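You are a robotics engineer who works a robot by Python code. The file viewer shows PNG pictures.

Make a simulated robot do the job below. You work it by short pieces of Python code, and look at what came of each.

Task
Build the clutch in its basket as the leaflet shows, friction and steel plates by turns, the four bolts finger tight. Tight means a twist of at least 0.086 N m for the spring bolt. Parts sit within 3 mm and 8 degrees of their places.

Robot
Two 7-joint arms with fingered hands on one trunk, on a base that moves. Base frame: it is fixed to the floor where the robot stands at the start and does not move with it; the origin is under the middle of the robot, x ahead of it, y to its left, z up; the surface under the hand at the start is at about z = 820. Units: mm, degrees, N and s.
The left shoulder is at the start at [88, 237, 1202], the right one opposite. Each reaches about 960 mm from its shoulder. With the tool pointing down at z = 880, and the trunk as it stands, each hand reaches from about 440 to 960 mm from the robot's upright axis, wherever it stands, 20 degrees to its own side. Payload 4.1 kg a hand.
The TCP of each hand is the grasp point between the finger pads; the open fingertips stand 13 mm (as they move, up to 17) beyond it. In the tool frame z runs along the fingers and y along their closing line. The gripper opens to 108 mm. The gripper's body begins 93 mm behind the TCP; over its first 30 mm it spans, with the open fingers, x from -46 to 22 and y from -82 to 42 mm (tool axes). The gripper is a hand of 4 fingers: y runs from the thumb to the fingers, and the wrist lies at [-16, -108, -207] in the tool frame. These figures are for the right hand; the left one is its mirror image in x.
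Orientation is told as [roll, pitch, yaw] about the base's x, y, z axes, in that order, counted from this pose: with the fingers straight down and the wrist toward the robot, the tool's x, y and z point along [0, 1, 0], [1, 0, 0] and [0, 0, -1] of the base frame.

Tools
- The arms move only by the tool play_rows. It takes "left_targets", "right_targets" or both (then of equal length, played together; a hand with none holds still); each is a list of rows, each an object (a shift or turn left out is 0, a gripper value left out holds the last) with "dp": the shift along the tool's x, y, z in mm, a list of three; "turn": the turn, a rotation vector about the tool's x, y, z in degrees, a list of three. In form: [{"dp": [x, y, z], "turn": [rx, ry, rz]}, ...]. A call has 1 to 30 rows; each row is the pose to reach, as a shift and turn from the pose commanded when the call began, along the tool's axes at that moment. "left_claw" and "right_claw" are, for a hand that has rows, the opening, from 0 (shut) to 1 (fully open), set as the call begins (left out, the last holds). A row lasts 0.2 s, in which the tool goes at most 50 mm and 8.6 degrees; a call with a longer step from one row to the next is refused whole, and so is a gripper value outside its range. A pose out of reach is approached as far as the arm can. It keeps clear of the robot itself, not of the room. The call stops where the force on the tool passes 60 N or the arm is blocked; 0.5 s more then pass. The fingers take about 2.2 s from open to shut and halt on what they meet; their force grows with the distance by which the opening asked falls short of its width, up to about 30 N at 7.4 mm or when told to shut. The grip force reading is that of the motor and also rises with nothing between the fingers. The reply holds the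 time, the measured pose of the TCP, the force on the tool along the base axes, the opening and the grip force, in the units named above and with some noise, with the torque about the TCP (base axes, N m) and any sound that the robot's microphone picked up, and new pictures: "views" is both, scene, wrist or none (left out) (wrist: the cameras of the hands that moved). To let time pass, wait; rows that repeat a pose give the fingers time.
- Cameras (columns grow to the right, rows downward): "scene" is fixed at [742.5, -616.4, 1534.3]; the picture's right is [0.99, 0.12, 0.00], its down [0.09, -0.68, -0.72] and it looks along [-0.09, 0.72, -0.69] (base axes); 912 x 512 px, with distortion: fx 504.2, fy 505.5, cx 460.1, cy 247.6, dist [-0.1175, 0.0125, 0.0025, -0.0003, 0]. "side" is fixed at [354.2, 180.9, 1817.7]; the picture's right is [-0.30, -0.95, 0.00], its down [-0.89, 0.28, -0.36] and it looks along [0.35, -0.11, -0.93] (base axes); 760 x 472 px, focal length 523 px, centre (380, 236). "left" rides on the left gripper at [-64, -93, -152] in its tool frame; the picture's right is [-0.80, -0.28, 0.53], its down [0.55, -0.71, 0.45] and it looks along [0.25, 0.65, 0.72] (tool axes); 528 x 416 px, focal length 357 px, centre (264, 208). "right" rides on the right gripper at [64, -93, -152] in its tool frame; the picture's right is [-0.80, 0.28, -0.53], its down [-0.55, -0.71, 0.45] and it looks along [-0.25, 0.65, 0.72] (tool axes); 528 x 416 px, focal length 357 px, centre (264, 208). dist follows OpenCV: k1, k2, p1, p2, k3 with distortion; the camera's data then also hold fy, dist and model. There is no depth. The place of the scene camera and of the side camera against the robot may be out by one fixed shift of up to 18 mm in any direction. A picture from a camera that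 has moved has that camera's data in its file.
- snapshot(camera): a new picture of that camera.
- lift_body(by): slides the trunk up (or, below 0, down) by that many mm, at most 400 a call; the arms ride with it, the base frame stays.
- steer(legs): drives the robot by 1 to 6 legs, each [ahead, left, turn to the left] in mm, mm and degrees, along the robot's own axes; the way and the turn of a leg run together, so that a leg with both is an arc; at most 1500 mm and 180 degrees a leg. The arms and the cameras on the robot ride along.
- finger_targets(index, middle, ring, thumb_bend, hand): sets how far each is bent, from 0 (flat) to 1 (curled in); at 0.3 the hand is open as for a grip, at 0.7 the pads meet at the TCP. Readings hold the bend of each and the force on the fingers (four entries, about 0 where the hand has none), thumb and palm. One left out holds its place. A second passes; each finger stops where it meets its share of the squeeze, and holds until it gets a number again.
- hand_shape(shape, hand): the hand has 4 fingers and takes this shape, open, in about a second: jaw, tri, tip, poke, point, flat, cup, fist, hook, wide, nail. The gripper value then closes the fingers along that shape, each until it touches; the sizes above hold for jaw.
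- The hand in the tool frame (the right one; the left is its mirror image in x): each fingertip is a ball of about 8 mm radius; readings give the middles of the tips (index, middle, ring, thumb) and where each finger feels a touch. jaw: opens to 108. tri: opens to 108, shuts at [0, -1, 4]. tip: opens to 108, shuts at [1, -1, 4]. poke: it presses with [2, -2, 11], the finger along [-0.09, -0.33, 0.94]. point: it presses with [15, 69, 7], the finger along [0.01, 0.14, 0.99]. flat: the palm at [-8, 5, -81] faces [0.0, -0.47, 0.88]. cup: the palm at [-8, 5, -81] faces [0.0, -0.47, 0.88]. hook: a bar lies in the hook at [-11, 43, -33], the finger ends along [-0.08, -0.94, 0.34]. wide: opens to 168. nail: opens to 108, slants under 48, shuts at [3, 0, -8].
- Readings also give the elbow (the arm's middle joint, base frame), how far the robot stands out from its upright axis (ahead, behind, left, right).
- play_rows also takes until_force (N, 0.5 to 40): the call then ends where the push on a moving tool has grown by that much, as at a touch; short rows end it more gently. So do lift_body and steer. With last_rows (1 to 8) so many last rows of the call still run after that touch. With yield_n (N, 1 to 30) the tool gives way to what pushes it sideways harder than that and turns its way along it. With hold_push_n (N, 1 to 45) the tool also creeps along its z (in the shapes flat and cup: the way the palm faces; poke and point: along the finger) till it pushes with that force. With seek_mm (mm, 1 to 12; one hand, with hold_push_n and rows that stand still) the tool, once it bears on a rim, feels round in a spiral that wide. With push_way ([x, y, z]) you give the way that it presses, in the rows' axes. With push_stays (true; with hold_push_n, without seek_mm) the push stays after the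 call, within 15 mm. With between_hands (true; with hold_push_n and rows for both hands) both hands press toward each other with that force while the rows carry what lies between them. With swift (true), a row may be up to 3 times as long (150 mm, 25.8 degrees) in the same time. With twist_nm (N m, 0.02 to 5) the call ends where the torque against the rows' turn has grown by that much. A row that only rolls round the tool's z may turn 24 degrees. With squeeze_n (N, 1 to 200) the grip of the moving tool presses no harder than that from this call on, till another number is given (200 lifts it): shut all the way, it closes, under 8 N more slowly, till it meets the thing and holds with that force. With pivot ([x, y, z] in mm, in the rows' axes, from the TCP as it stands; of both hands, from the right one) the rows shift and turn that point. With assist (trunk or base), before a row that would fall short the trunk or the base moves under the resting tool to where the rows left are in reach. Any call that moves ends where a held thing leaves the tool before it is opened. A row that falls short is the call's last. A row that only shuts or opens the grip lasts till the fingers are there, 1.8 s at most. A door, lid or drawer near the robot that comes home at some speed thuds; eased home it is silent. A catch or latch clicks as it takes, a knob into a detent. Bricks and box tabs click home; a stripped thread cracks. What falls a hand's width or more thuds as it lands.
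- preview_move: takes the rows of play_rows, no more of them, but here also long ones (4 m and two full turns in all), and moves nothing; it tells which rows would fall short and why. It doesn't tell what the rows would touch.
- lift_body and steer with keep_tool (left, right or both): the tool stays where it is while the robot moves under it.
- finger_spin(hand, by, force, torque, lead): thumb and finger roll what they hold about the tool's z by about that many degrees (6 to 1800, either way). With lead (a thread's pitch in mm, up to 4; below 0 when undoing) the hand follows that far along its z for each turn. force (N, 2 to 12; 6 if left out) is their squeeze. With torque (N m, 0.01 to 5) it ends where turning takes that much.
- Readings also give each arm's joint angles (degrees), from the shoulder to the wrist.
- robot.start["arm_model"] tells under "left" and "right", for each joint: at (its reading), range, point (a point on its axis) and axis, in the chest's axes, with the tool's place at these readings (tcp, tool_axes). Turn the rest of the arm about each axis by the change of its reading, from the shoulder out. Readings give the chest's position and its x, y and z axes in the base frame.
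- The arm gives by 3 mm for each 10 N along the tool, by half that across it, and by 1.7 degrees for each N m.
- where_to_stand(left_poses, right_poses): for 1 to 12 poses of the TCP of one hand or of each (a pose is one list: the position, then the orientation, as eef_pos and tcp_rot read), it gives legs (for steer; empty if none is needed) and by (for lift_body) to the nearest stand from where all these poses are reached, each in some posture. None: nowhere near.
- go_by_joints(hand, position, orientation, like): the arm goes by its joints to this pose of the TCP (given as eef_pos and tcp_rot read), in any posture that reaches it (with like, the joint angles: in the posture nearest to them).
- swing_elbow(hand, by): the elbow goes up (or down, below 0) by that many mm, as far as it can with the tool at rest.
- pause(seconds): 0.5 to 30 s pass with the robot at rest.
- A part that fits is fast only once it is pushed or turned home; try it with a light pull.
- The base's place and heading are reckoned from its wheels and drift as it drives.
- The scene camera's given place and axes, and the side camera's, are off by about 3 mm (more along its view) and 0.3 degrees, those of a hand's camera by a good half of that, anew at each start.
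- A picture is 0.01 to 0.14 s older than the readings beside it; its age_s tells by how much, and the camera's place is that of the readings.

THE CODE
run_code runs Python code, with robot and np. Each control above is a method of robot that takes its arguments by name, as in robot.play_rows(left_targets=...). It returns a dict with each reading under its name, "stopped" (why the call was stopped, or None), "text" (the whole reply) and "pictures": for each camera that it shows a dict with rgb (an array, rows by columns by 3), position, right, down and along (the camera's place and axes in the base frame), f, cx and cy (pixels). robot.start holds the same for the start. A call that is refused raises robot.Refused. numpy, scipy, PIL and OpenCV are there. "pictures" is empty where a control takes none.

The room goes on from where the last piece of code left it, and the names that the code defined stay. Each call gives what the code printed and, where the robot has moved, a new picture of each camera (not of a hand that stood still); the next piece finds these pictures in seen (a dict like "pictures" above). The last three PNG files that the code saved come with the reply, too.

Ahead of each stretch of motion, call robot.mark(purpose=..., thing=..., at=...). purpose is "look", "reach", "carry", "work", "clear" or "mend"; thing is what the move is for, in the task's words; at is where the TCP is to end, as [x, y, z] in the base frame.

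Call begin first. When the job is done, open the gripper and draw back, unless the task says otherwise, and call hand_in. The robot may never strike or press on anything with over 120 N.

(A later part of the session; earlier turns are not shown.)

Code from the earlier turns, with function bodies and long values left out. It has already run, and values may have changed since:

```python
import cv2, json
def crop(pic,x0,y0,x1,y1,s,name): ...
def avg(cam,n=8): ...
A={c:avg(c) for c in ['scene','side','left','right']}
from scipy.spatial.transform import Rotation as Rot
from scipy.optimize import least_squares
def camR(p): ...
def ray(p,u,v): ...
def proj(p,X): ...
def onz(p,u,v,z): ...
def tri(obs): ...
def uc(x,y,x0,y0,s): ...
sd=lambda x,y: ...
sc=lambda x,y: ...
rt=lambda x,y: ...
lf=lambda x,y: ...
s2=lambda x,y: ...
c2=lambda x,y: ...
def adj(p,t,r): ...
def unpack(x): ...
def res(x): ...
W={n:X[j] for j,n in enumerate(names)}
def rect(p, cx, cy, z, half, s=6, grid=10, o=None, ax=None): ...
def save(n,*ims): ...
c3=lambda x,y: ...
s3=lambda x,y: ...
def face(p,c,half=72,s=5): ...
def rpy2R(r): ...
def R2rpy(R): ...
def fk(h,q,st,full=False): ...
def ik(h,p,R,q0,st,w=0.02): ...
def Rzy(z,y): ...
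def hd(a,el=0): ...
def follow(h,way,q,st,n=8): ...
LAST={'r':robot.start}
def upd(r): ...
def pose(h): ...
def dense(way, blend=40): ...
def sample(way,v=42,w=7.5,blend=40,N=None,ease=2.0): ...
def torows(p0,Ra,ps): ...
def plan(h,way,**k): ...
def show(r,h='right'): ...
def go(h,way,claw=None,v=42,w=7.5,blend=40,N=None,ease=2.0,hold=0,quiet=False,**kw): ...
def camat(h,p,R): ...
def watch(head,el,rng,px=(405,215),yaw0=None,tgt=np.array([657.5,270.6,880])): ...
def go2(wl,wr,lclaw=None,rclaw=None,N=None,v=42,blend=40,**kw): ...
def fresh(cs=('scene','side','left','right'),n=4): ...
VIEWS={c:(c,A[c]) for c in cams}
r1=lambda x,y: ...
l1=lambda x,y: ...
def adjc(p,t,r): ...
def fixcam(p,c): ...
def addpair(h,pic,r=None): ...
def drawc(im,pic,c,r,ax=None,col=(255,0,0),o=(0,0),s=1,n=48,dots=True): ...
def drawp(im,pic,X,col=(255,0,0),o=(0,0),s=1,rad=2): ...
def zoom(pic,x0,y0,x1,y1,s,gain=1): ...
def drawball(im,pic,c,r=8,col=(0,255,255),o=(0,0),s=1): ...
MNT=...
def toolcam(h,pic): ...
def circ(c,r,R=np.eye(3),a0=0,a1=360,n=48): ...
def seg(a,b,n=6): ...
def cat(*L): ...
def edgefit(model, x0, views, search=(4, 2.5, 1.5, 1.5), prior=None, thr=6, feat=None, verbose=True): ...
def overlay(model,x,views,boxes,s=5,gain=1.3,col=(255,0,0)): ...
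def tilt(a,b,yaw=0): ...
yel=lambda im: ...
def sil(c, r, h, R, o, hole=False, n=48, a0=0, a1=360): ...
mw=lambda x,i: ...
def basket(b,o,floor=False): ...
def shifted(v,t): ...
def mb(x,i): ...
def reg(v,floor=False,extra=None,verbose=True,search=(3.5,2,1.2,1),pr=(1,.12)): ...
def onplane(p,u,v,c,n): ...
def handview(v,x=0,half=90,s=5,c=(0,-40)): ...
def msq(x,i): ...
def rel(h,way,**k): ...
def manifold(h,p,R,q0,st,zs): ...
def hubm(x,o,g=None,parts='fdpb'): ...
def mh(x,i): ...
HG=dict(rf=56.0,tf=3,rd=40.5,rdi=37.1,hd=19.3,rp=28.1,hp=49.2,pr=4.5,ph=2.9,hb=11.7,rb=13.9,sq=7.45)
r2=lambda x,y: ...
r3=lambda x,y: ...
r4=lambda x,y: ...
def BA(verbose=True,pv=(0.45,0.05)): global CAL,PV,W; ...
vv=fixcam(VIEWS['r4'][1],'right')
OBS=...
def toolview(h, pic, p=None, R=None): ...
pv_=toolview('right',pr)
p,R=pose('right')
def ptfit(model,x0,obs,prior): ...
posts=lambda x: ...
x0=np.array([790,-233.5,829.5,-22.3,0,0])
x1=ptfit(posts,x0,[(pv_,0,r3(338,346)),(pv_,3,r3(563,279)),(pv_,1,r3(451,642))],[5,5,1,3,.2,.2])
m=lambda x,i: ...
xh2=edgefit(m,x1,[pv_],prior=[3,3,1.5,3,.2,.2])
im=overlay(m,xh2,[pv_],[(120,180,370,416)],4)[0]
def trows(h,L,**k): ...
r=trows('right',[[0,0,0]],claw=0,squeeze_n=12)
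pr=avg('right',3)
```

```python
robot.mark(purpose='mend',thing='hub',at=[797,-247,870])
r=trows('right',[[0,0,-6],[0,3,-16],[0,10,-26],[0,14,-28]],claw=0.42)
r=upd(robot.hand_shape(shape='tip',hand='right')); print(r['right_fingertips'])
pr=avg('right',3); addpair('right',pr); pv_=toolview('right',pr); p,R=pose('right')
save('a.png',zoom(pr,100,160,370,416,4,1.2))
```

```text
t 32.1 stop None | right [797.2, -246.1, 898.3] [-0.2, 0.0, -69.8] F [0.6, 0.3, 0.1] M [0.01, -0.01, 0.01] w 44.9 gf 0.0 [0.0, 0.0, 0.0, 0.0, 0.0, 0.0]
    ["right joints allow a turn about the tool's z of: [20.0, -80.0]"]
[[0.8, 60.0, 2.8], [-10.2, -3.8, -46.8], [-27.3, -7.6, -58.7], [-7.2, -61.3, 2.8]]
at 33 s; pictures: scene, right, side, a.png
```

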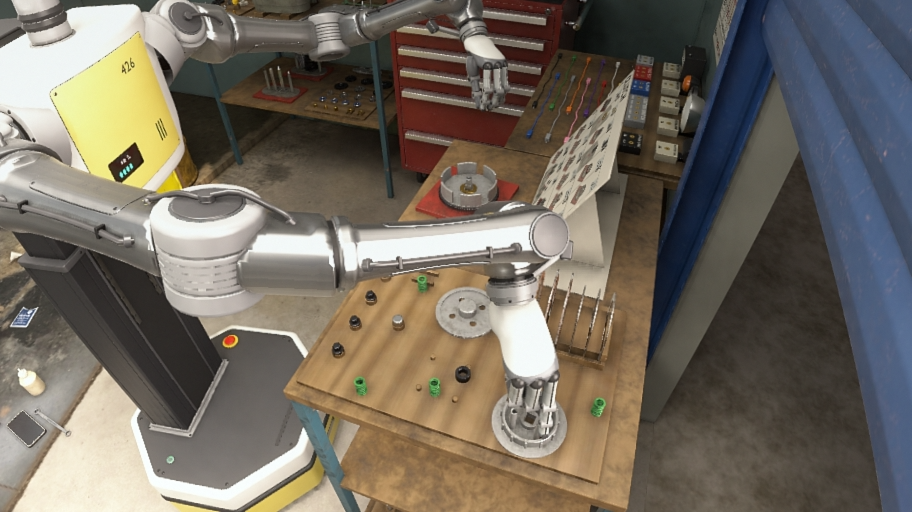

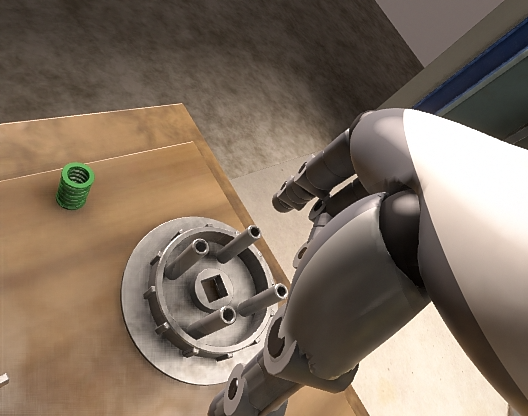

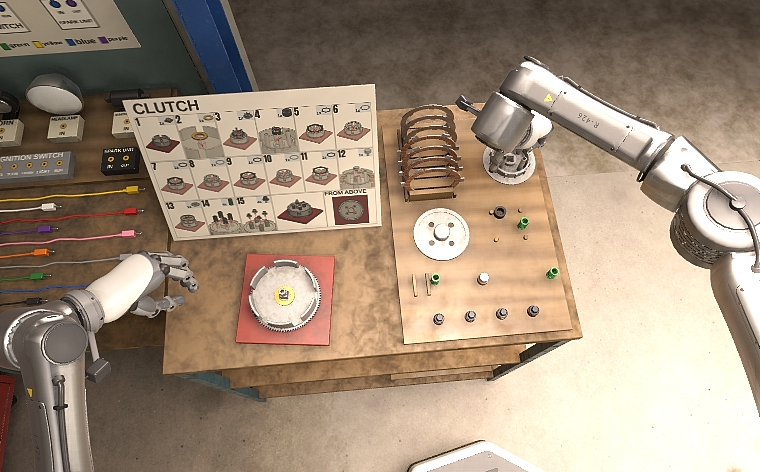

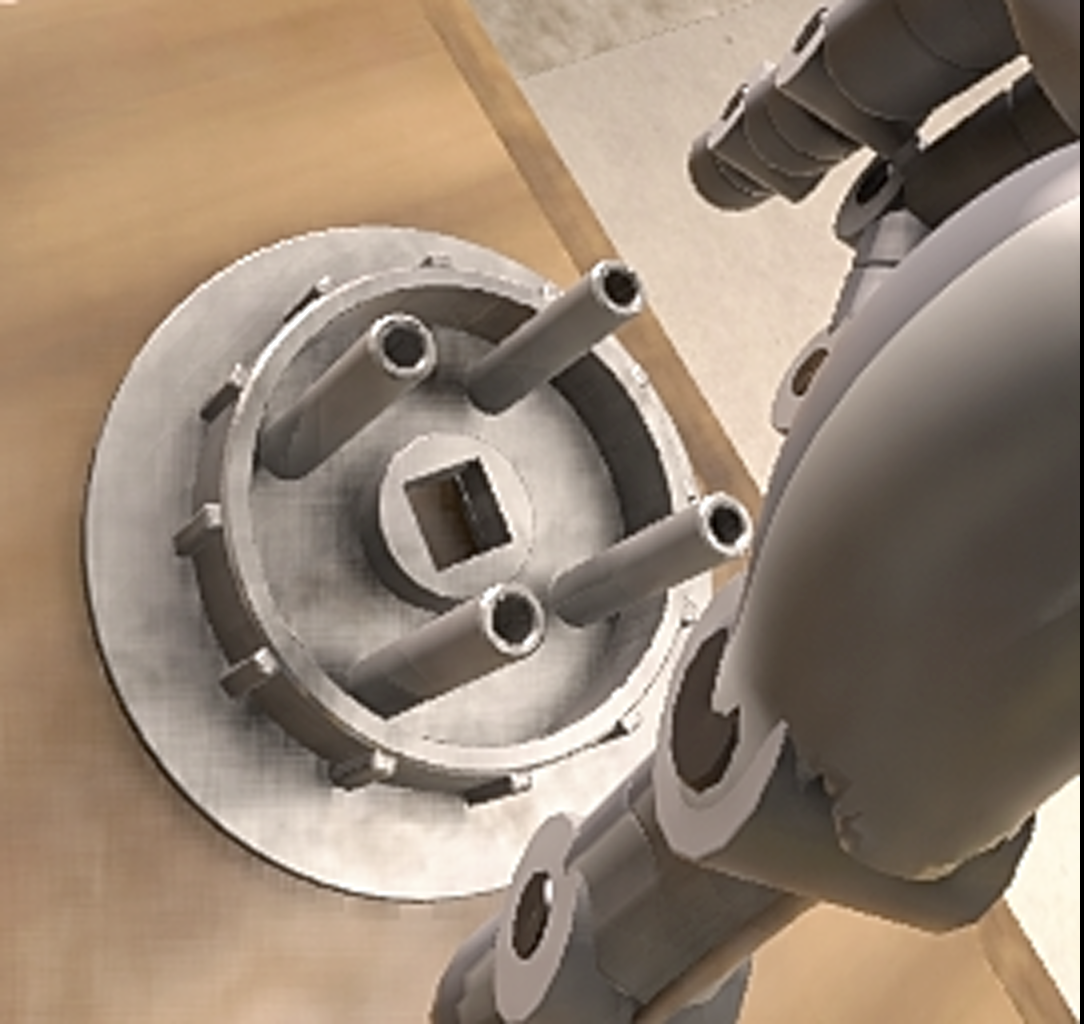

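```python
z4=lambda x,y:uc(x,y,100,160,4)
x0=np.array([800,-265,829.,-22.3,0,0])
x1=ptfit(posts,x0,[(pv_,0,z4(403,347)),(pv_,3,z4(619,289)),(pv_,1,z4(513,621)),(pv_,2,z4(725,524))],[25,25,1,10,.2,.2]); print(x1)
m=lambda x,i:hubm(x,pv_['position'])
xh2=edgefit(m,x1,[pv_],prior=[3,3,1,3,.2,.2]); ht=R.T@(xh2[:3]-p); print('hub in tool',ht)
yaw=xh2[3]-45-3.5; Rh=rpy2R([0,0,yaw]); tg=xh2[:3]-Rh@[-1.8,0,0]+[0,0,41]; print(yaw,tg)
r=go('right',[(tg+[0,0,22],Rh),(tg,Rh)],v=12,blend=8,claw=0.71); print(r['right_fingertips'])
pr=avg('right',3); addpair('right',pr); pv_=toolview('right',pr); p,R=pose('right')
x1=xh2.copy(); xh2=edgefit(m,x1,[pv_],search=(6,4,2,1.2),prior=[3,3,1,3,.2,.2]); print('hub in tool',R.T@(xh2[:3]-p), (posts(xh2)-p)@R)
im=overlay(m,xh2,[pv_],[(100,160,370,416)],4)[0]
for t in np.array(LAST['r']['right_fingertips'])[[0,3]]: drawball(im,pv_,p+R@t,o=(100,160),s=4)
save('a.png',im)
```

```text
[ 804.18124871 -256.08903697  829.40254009  -21.27506778   -0.00588664    0.00311737]
fit [ 804.11 -256.09  829.81  -21.54    0.04    0.24] n [190] med 0.26
hub in tool [ 3.52990528 11.90340037 68.54981021]
-70.03632807994576 [ 805.80180473 -255.47397855  870.81197609]
t 34.5 stop None | right [805.6, -254.4, 870.7] [0.1, -0.1, -69.9] F [-0.7, -0.2, -0.7] M [0.05, 0.01, 0.0] w 80.9 gf 0.0 [0.0, 0.0, 0.0, 0.1, 0.0, 0.1]
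    ["right joints allow a turn about the tool's z of: [20.0, -80.0]"]
[[0.5, 45.8, 5.1], [-9.8, -4.2, -50.7], [-26.8, -7.8, -59.5], [-5.1, -46.1, 3.3]]
fit [ 802.94 -254.18  829.36  -21.69    0.05    0.35] n [153] med 0.21
hub in tool [-2.49297132 -1.19604212 41.33637482] [[ 25.9126241   -2.53897623  -7.66942767]
 [ -3.71495839 -29.02131292  -8.0043898 ]
 [-30.19790168   0.60757887  -8.05424965]
 [ -0.5703192   27.08991555  -7.71928752]]
at 35 s; pictures: scene, right, side, a.png
```

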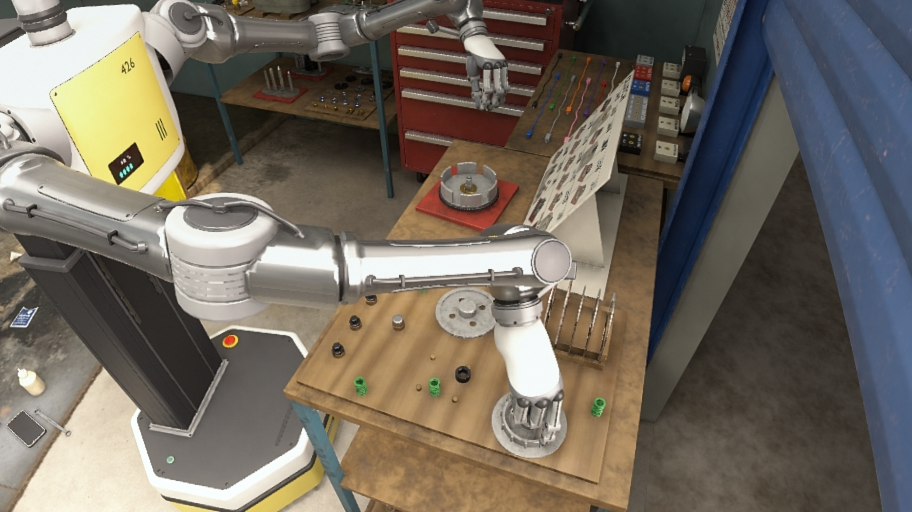

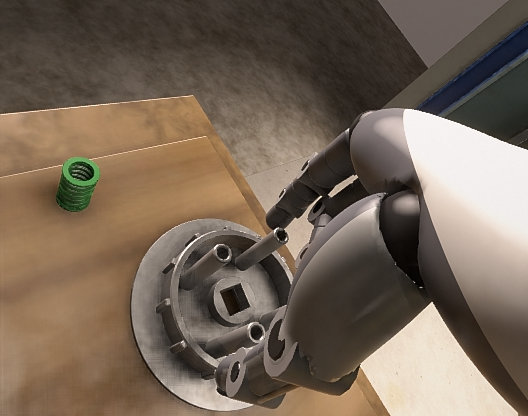

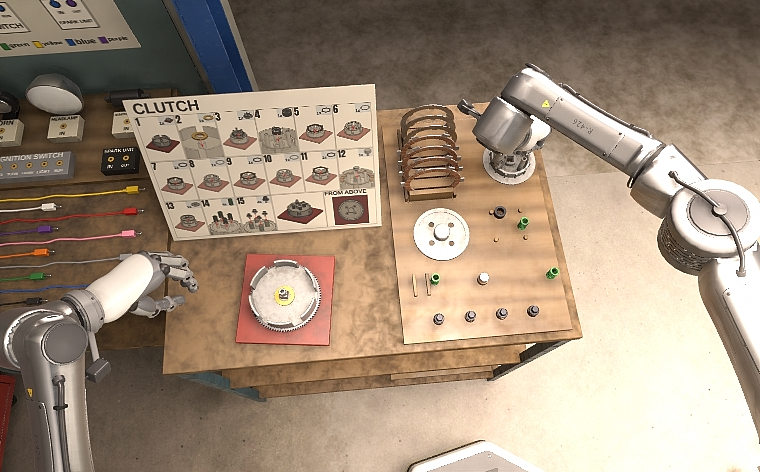

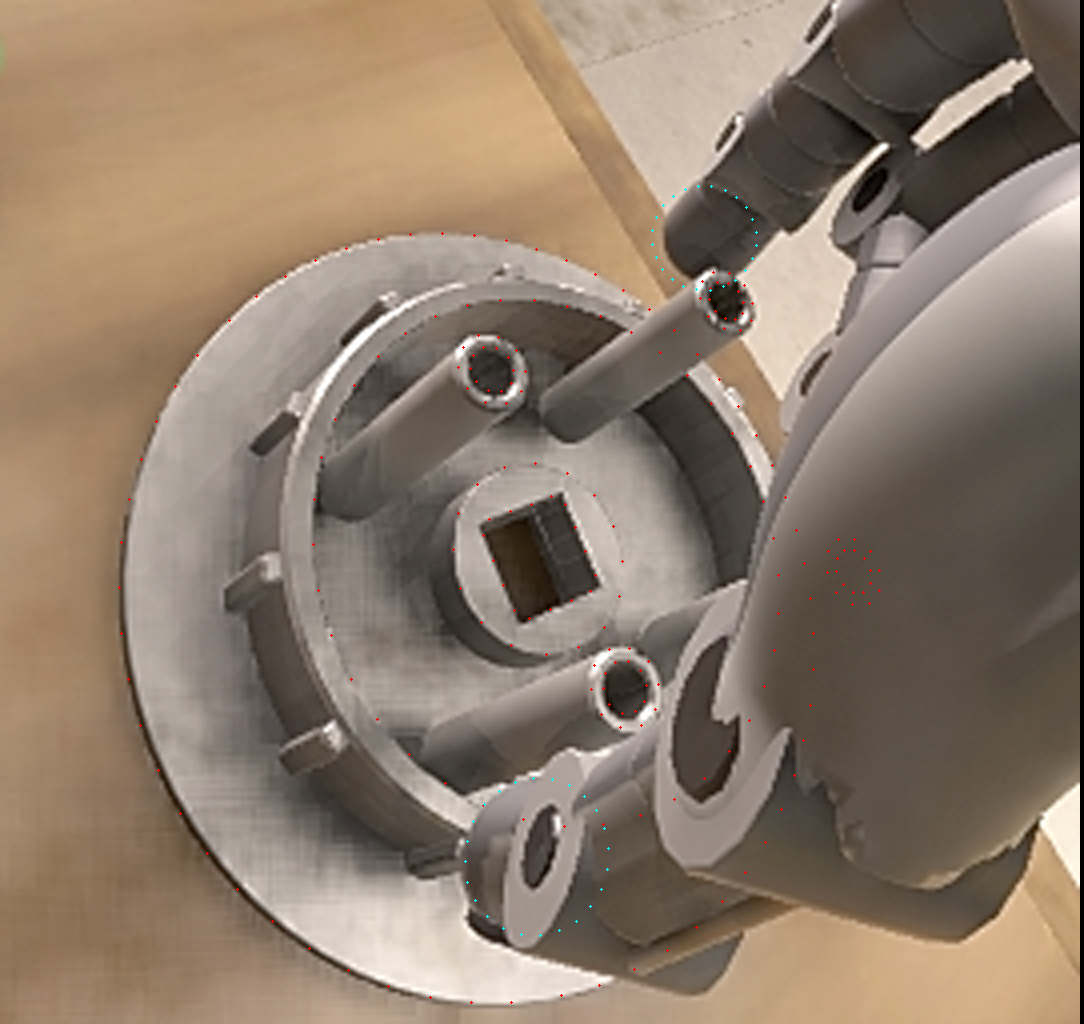

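```python
r=trows('right',[[-0.4,-0.8,1.5]]*3,claw=0.53,squeeze_n=9); print(r['right_fingertips'])
pr=avg('right',3); save('a.png',zoom(pr,120,160,370,416,4,1.2))
```

```text
t 35.6 stop None | right [806.0, -253.3, 869.5] [0.2, 0.1, -69.8] F [-1.3, 0.5, -1.1] M [0.02, -0.01, -0.01] w 64.3 gf 8.7 [6.7, 0.0, 0.0, 0.0, 6.6, 0.1]
    ["right joints allow a turn about the tool's z of: [20.0, -80.0]"]
[[0.0, 37.4, 4.1], [-10.1, -4.4, -54.7], [-27.4, -7.8, -62.9], [-3.7, -38.3, 2.6]]
at 36 s; pictures: scene, right, side, a.png
```

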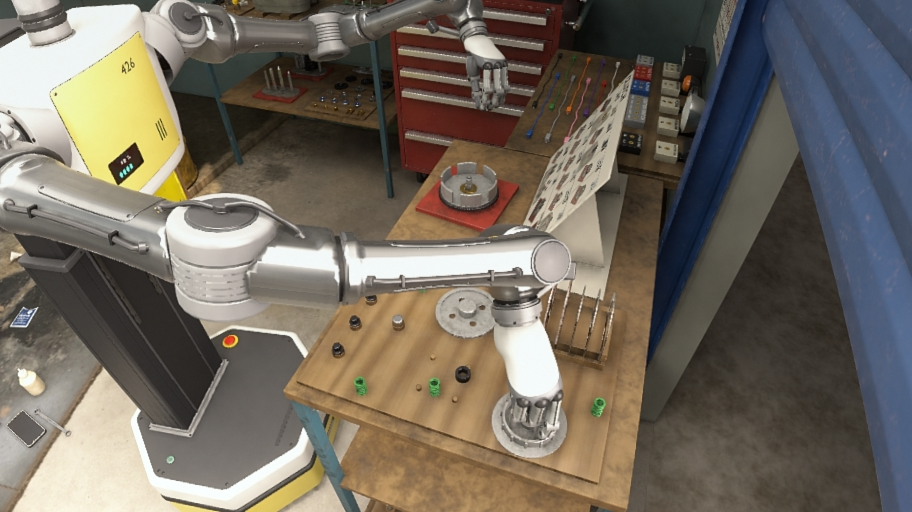

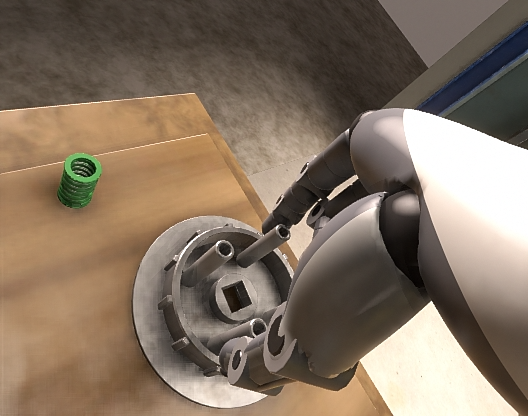

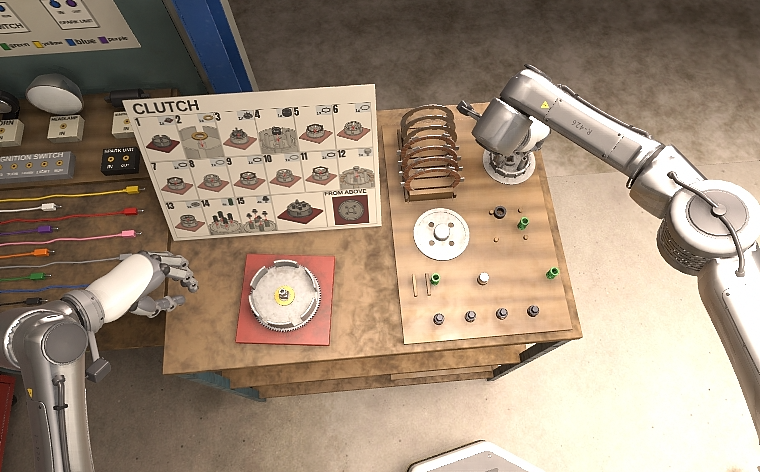

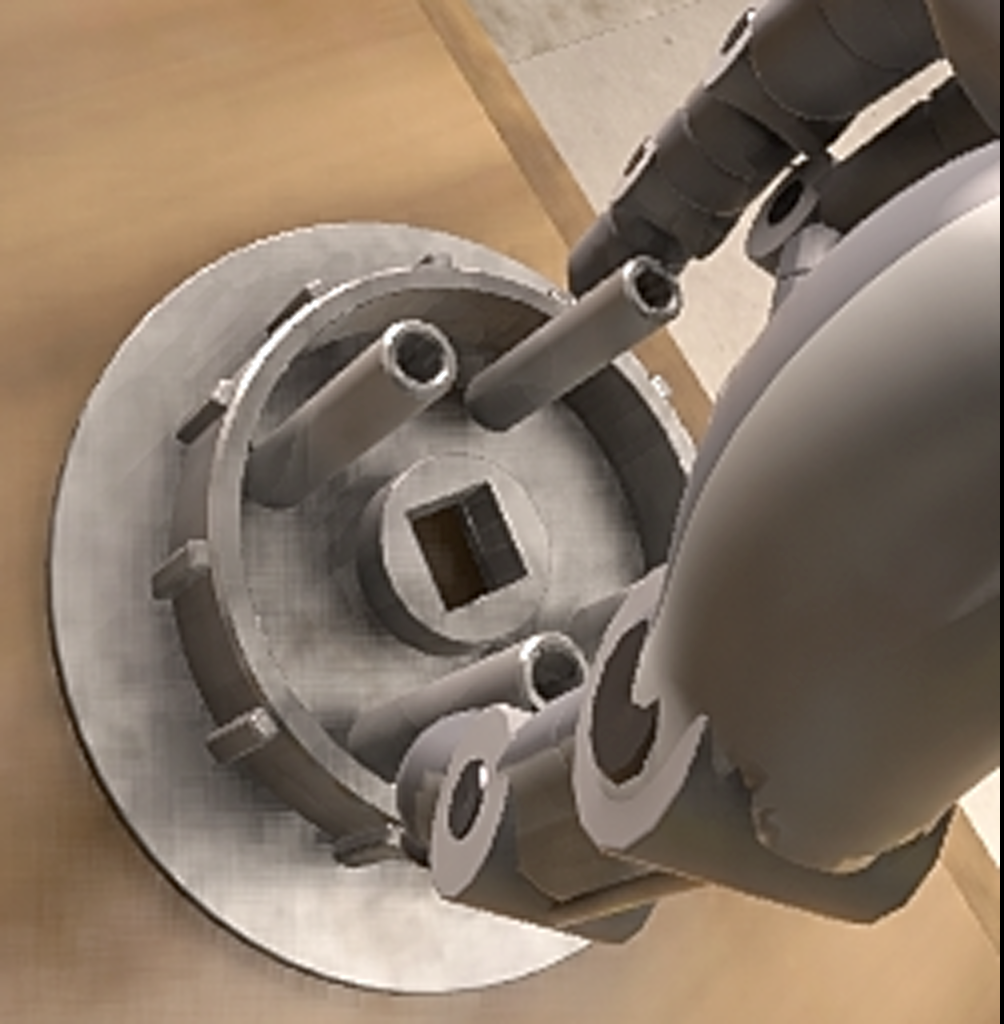

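```python
robot.mark(purpose='carry',thing='hub',at=[656,269,896])
r=trows('right',[[0,0,-3],[0,0,-10],[0,0,-20],[0,0,-30],[0,0,-36]],claw=0.5,squeeze_n=11); print(r['right_fingertips'])
pr=avg('right',3); addpair('right',pr); pv_=toolview('right',pr); p,R=pose('right')
m=lambda x,i:hubm(x,pv_['position'])
x1=np.r_[p+R@[-2,-0.3,40],xh2[3],0,0]; xh3=edgefit(m,x1,[pv_],search=(7,4,2,1.2),prior=[3,3,3,3,4,4]); print('hub in tool',R.T@(xh3[:3]-p), (posts(xh3)-p)@R)
save('a.png',*overlay(m,xh3,[pv_],[(100,160,370,416)],4))
```

```text
t 37.1 stop None | right [803.5, -254.3, 903.5] [0.2, 0.0, -69.8] F [-0.2, -0.4, -1.5] M [0.02, 0.02, 0.0] w 62.3 gf 10.9 [9.8, 0.0, 0.0, 0.0, 9.7, 0.0]
    ["right joints allow a turn about the tool's z of: [20.0, -80.0]"]
[[1.0, 38.0, 4.2], [-10.1, -2.7, -62.9], [-26.9, -3.4, -71.4], [-3.7, -37.8, 2.8]]
fit [ 802.2  -255.21  863.96  -21.36   -0.02   -0.22] n [148] med 0.22
hub in tool [-1.67268809  0.40176872 39.53866003] [[ 26.37423316  -1.36525427  -9.65989522]
 [ -3.36095005 -27.72880588  -9.61488048]
 [-29.72454001   2.00633902  -9.6626505 ]
 [  0.01064319  28.36989063  -9.70766524]]
at 37 s; pictures: scene, right, side, a.png
```

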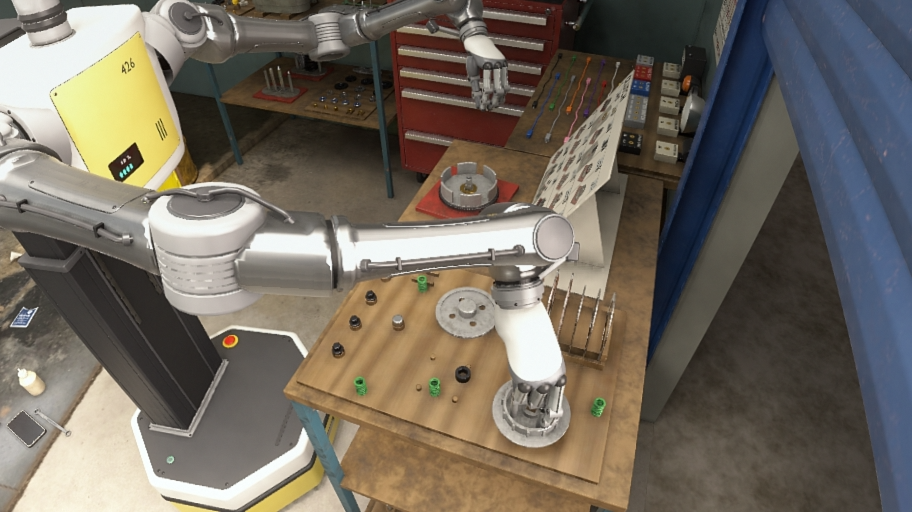

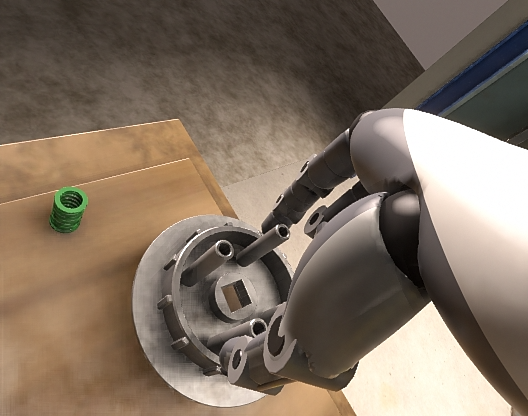

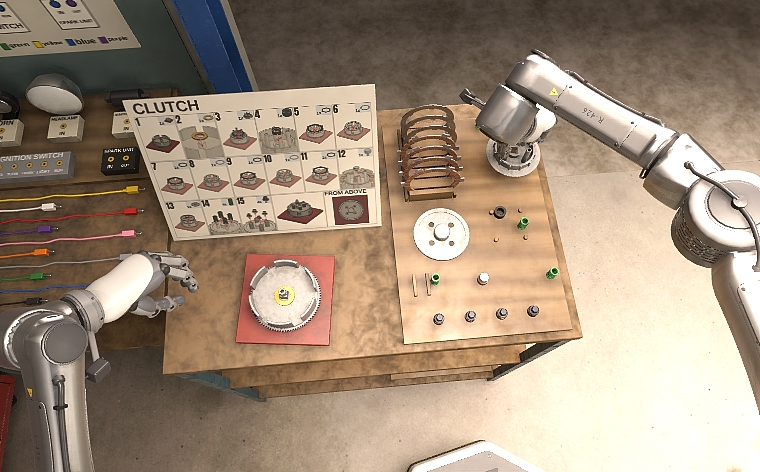

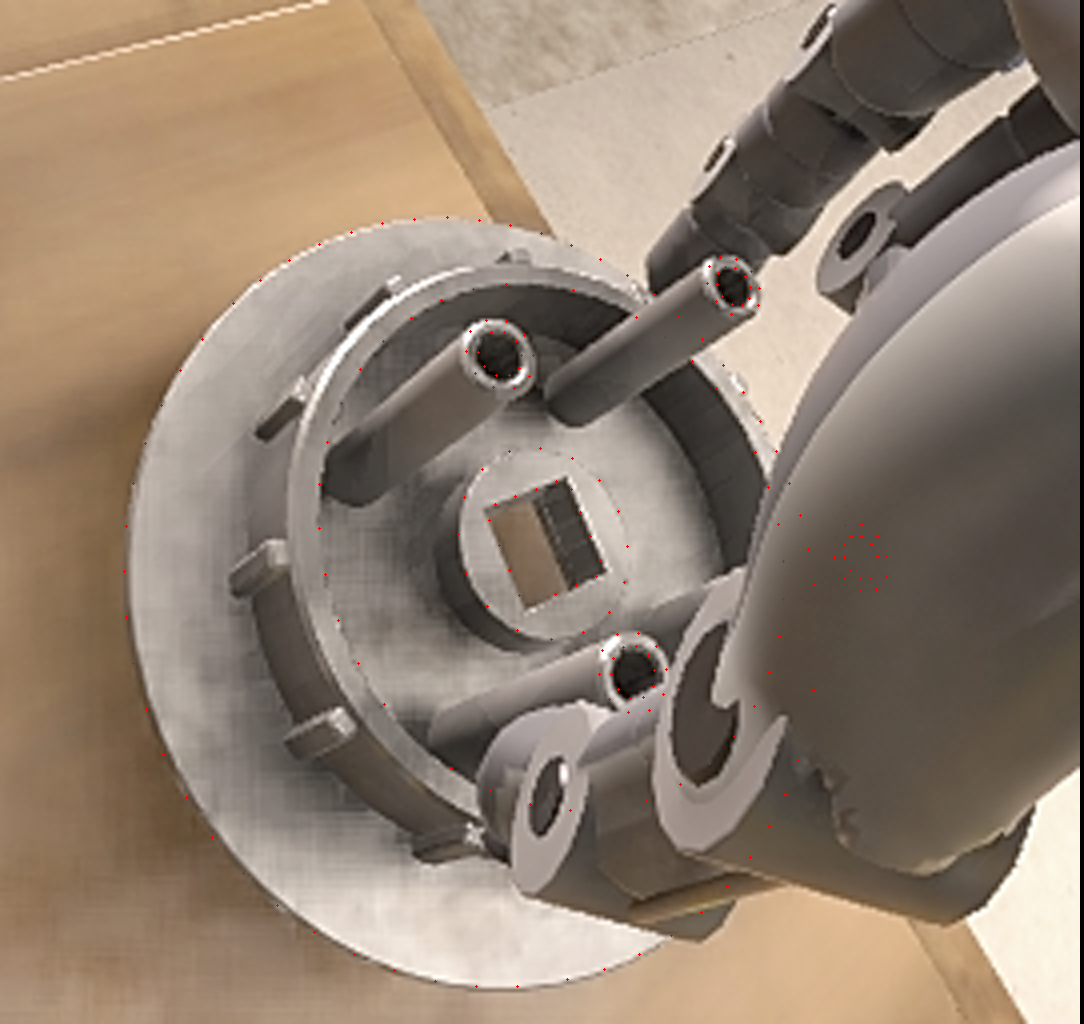

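```python
HT=R.T@(xh3[:3]-p); Rb=rpy2R([0,0,70.65-(xh3[3]+69.8)]); tg=np.array([655.8,269.1,887])-Rb@HT
way=[([730,-255,940],rpy2R([0,0,-55])),([650,-120,950],rpy2R([0,0,-20])),(tg+[0,-15,22],Rb),(tg,Rb)]
rows=plan('right',way,v=36,blend=[50,70,25]); print(len(rows),robot.preview_move(right_targets=rows)['text'])
r=go('right',way,v=36,blend=[50,70,25],hold=1); print(r['right_joint angles'])
B=fresh(('left','right'),n=3); addpair('right',B['right']['raw'])
save('a.png',zoom(B['left'],320,130,510,320,4,1.3),zoom(B['right'],100,190,330,416,3.5,1.3))
```

```text
20 every row is in reach
right fingertips at the last pose, as now bent (base frame): [[692.0, 287.0, 923.0], [657.0, 261.0, 990.0], [663.0, 245.0, 998.0], [623.0, 254.0, 924.0]]
t 42.5 stop None | right [658.1, 272.6, 928.9] [-0.2, -0.2, 22.3] F [0.5, 0.0, -0.7] M [0.03, -0.01, 0.01] w 63.0 gf 11.2 [9.4, 0.1, 0.0, 0.0, 9.3, 0.0]
    ["right joints allow a turn about the tool's z of: [40.0, -30.0]"]
[93.6, 1.0, -80.6, 49.8, -115.9, 57.9, -125.5]
at 43 s; pictures: scene, right, side, a.png
```

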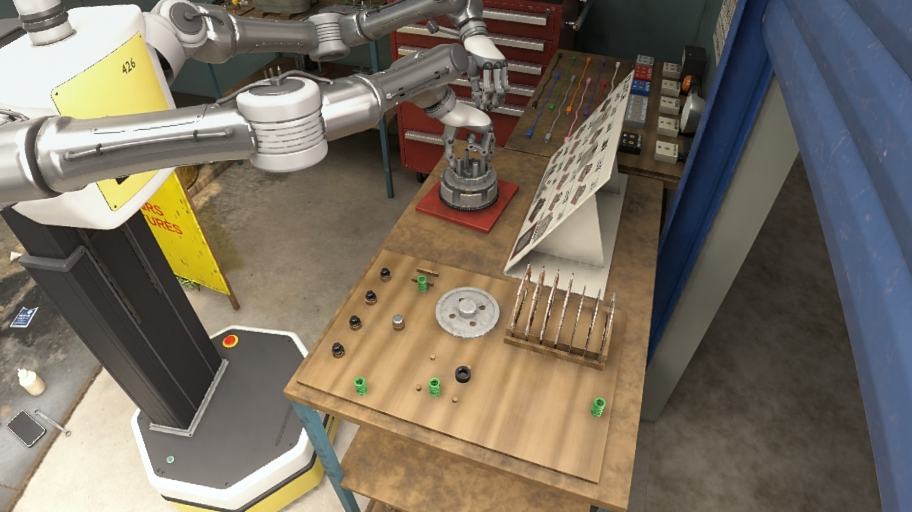

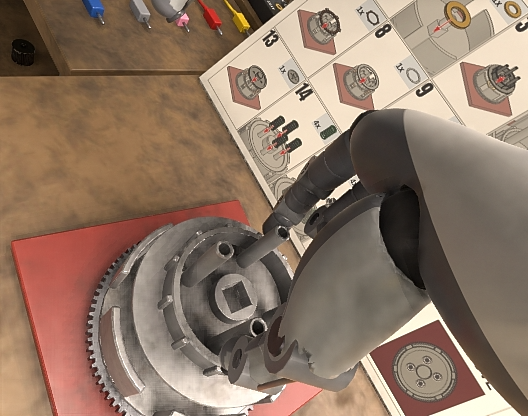

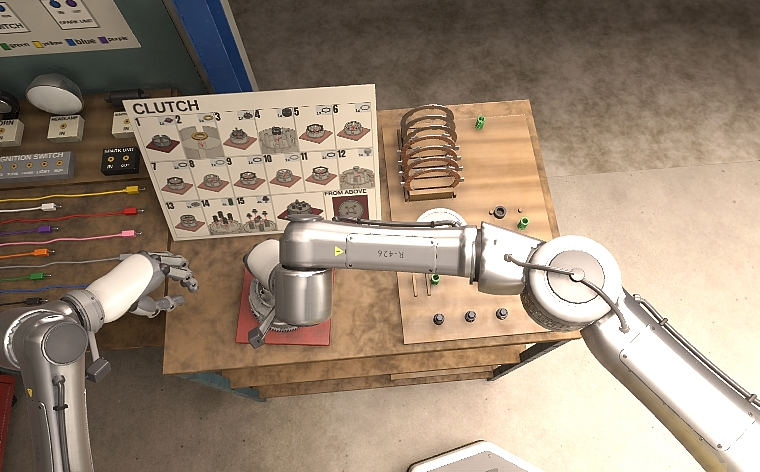

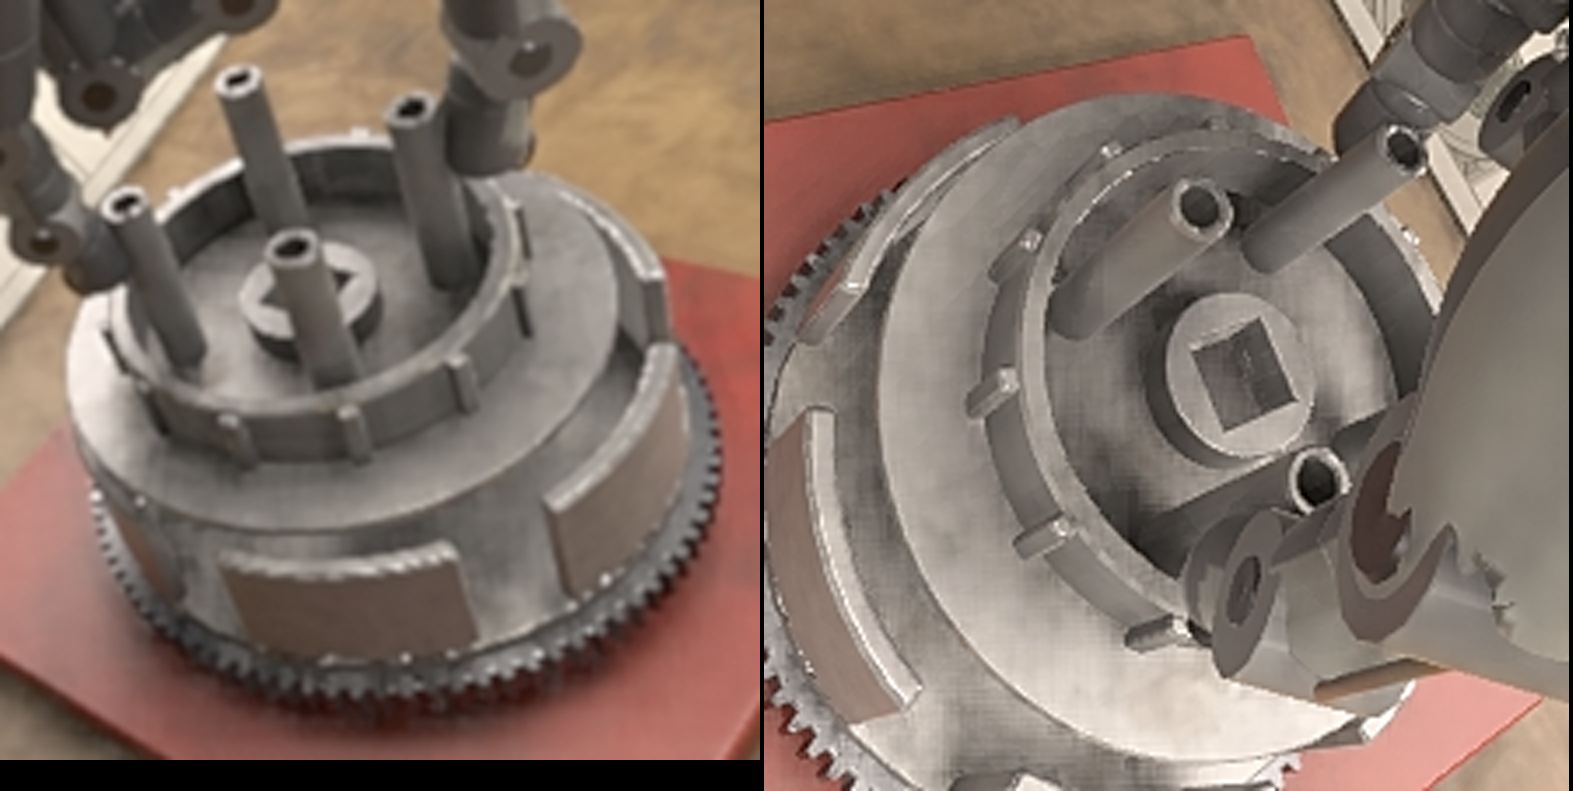

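```python
def redm(q,o):
    cx,cy,z,a,hx,hy=q; c=np.array([cx,cy,z]); ex,ey=hd(a),hd(a+90); cs=[c+sx*hx*ex+sy*hy*ey for sx,sy in((1,1),(-1,1),(-1,-1),(1,-1))]; L=[]
    for k in range(4):
        a_,b_=cs[k],cs[(k+1)%4]; nrm=(a_+b_)/2-c
        if (np.array(o)-(a_+b_)/2)@nrm<0: L.append(seg(a_,b_,16))
    return cat(*L)
VB=[fixcam(A['left'],'left'),fixcam(VIEWS['l1'][1],'left'),fixcam(VIEWS['r4'][1],'right'),fixcam(VIEWS['side'][1],'side'),fixcam(VIEWS['scene'][1],'scene')]
def mb(x,i):
    X,T=cat(basket(x[:8],VB[i]['position'],True),circ([x[0],x[1],x[8]],6.5,n=16),redm(x[9:15],VB[i]['position'])); return X-x[15+3*i:18+3*i],T
x0=[655.5,269,880.5,58.2,62,10.6,9.3,851.6,881]+[655.5,269,832.5,-19.4,87,87]+[0]*15
xb=edgefit(mb,x0,VB,search=(3,2,1.2,1),prior=[3,3,3,2,2,3,2,4,3]+[3,3,2,2,2,2]+[.7]*15)
BK=xb[:8].copy(); RED=xb[9:15].copy(); BC=np.array([BK[0],BK[1],0]); SH=np.array([BK[0],BK[1],xb[8]])
HANDM={'right':np.array([[528,100],[370,105],[345,125],[290,165],[255,200],[255,260],[275,300],[225,320],[205,416],[528,416]]),
       'left':np.array([[0,100],[160,105],[190,125],[295,230],[302,320],[200,365],[0,416]])}
def inpoly(poly,uv): return np.array([cv2.pointPolygonTest(np.array(poly,np.float32),(float(a),float(b)),False)>=0 for a,b in uv])
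def hull(v,X,grow=2):
    u=proj(v,X); u=np.vstack([u+d for d in([grow,0],[-grow,0],[0,grow],[0,-grow])]); return cv2.convexHull(u.astype(np.float32))[:,0]
def reg(v,h,floor=False,occ=(),extra=None,verbose=True,search=(4,2.5,1.5,1),pr=(1.2,.12),masks=()):
    def tf(X,x):
        c=np.array(v['position']); return (X-c-x[:3])@Rot.from_rotvec(np.radians(x[3:])).as_matrix()+c
    b1=basket(BK,v['position'],floor); b2=redm(RED,v['position'])
    keep2=~inpoly(hull(v,np.vstack([circ(BC+[0,0,881],63)[0],circ(BC+[0,0,842],69)[0]])),proj(v,b2[0]))
    base=cat(b1,(b2[0][keep2],b2[1][keep2]))
    if extra is not None: base=cat(base,extra)
    u=proj(v,base[0]); keep=np.ones(len(u),bool)
    if h in HANDM: keep&=~inpoly(HANDM[h],u)
    for X in occ: keep&=~inpoly(hull(v,X),u)
    for M in masks: keep&=~inpoly(M,u)
    base=(base[0][keep],base[1][keep])
    m=lambda x,i:(tf(base[0],x),base[1])
    x=edgefit(m,np.zeros(6),[v],search=search,prior=[pr[0]]*3+[pr[1]]*3,verbose=verbose)
    q=adj(v,x[:3],x[3:]); q['regpts']=base[0]; return q
def masked(model,x0,views,hs,occ=None):
    K=[]
    for i,v in enumerate(views):
        u=proj(v,model(x0,i)[0]); k=~inpoly(HANDM[hs[i]],u) if hs[i] in HANDM else np.ones(len(u),bool)
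        if occ is not None: k&=~occ(i,model(x0,i)[0],u)
        K.append(k)
    def mm(x,i):
        X,T=model(x,i); return X[K[i]],T[K[i]]
    return mm
p,R=pose('right'); hb=p+R@HT
oc=np.vstack([circ(hb,58)[0],circ(hb+[0,0,3],58)[0],circ(hb+[0,0,60],45)[0]])
V=[reg(B['left'],'left',True,[oc]),reg(B['right'],'right',True,[oc])]
m0=lambda x,i:hubm(x,V[i]['position']); x1=np.r_[hb,70.65,0,0]; m=masked(m0,x1,V,['left','right'])
xh4=edgefit(m,x1,V,search=(6,4,2,1.2),prior=[4,4,4,3,3,3]); print(xh4[:3]-BC)
ims=overlay(m,xh4,V,[(300,130,528,350),(0,190,330,416)],3)
drawp(ims[0],V[0],V[0]['regpts'],(0,255,255),(300,130),3,1); drawp(ims[1],V[1],V[1]['regpts'],(0,255,255),(0,190),3,1); save('a.png',*ims)
```

```text
fit [655.67 269.   880.35  58.13  61.98  10.54   9.28 851.04 880.56 655.42 269.11 833.1  -19.58  87.16  86.47  -0.52   0.     0.24  -0.11   0.25  -0.19   0.52
  -0.14  -1.7    0.02  -0.23   0.12   0.08   0.11   0.07] n [240, 208, 159, 212, 199] med 0.17
fit [ 0.75 -0.37  0.6  -0.05  0.07 -0.08] n [89] med 0.21
fit [-0.4   0.68 -0.68  0.01 -0.01  0.16] n [59] med 0.16
fit [659.44 269.55 886.28  70.32  -0.63  -0.16] n [166, 88] med 0.25
[  3.7647493    0.54063432 886.27748632]
at 43 s; pictures: a.png
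```

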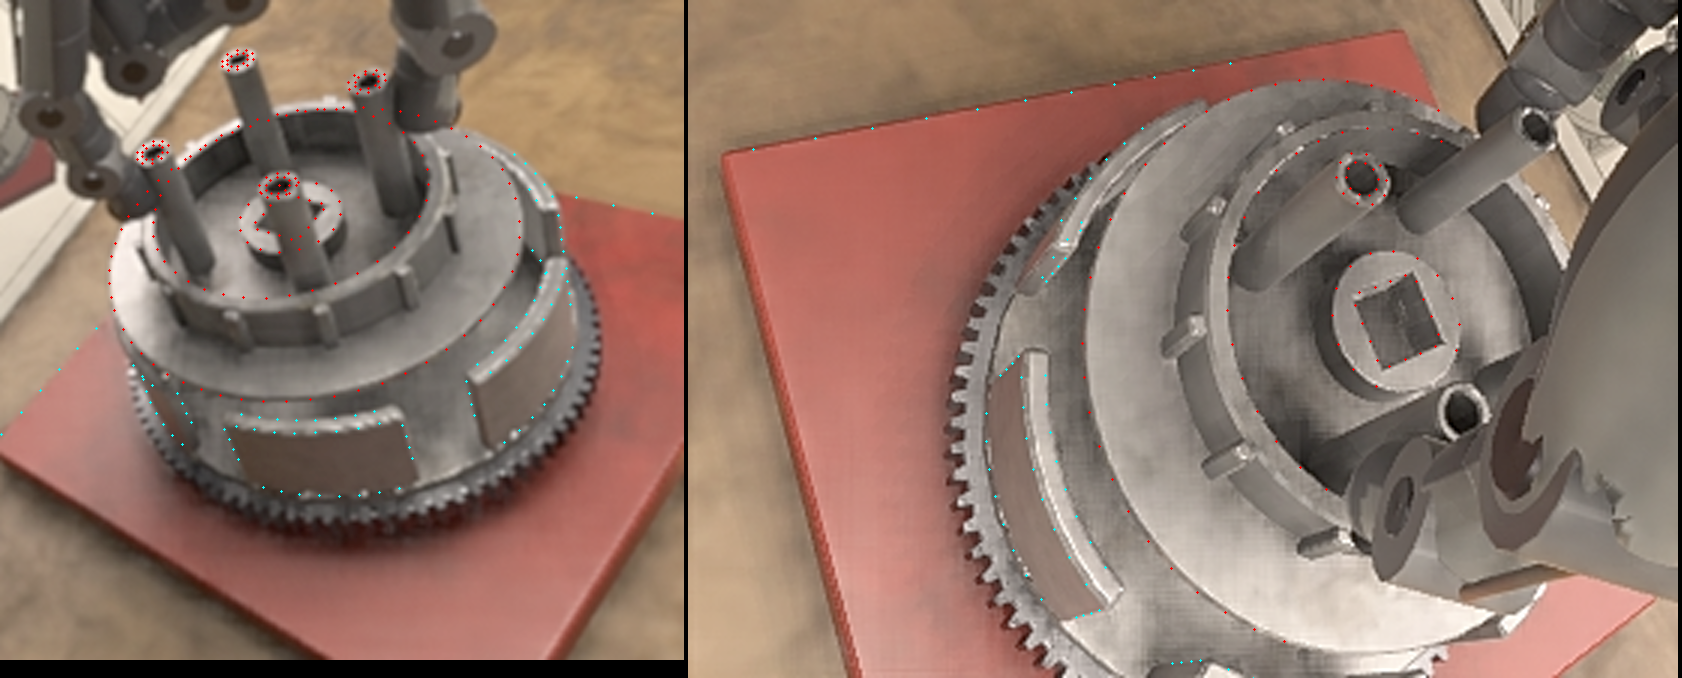

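```python
def meashub(x1):
    global B,V
    B=fresh(('left','right'),n=3); hb=np.array(x1[:3])
    oc=np.vstack([circ(hb+[0,0,3],57)[0],circ(hb+[0,0,60],45)[0]]) if hb[2]>876 else np.vstack([circ(hb+[0,0,20],44)[0],circ(hb+[0,0,60],45)[0]])
    V=[reg(B['left'],'left',False,[oc]),reg(B['right'],'right',False,[oc])]
    m0=lambda x,i:hubm(x,V[i]['position'],parts='fdpb' if hb[2]>876 else 'dpb'); m=masked(m0,x1,V,['left','right'])
    x=edgefit(m,x1,V,search=(5,3,2,1.2),prior=[4,4,4,3,3,3]); print('hub off',(x[:3]-BC).round(2))
    ims=overlay(m,x,V,[(300,130,528,350),(60,160,330,416)],3)
    drawp(ims[0],V[0],V[0]['regpts'],(0,255,255),(300,130),3,1); drawp(ims[1],V[1],V[1]['regpts'],(0,255,255),(60,160),3,1); save('a.png',*ims); return x
z0=pose('right')[0][2]
r=rel('right',[([-3.6,-.7,-1.5],[0,0,.3]),([-3.6,-.7,-17],[0,0,.3])],v=4,blend=1,ease=1,until_force=3)
xh5=meashub([*BC[:2],xh4[2]-(17 if r['stopped'] is None else z0-pose('right')[0][2]),70.6,0,0])
```

```text
t 44.2 stop None | right [653.3, 270.6, 910.8] [-0.2, -0.2, 22.3] F [0.0, 0.0, -0.4] M [0.01, 0.0, 0.02] w 63.0 gf 11.1 [9.4, 0.0, 0.1, 0.0, 9.2, 0.1]
    ["right joints allow a turn about the tool's z of: [40.0, -30.0]"]
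fit [ 0.06 -0.55  0.43 -0.05 -0.    0.04] n [96] med 0.23
fit [ 0.23  1.87  0.5  -0.57  0.02  0.05] n [69] med 0.13
fit [655.01 269.3  868.95  70.01  -0.59   0.25] n [122, 66] med 0.29
hub off [ -0.66   0.3  868.95]
at 44 s; pictures: scene, right, side, a.png
```

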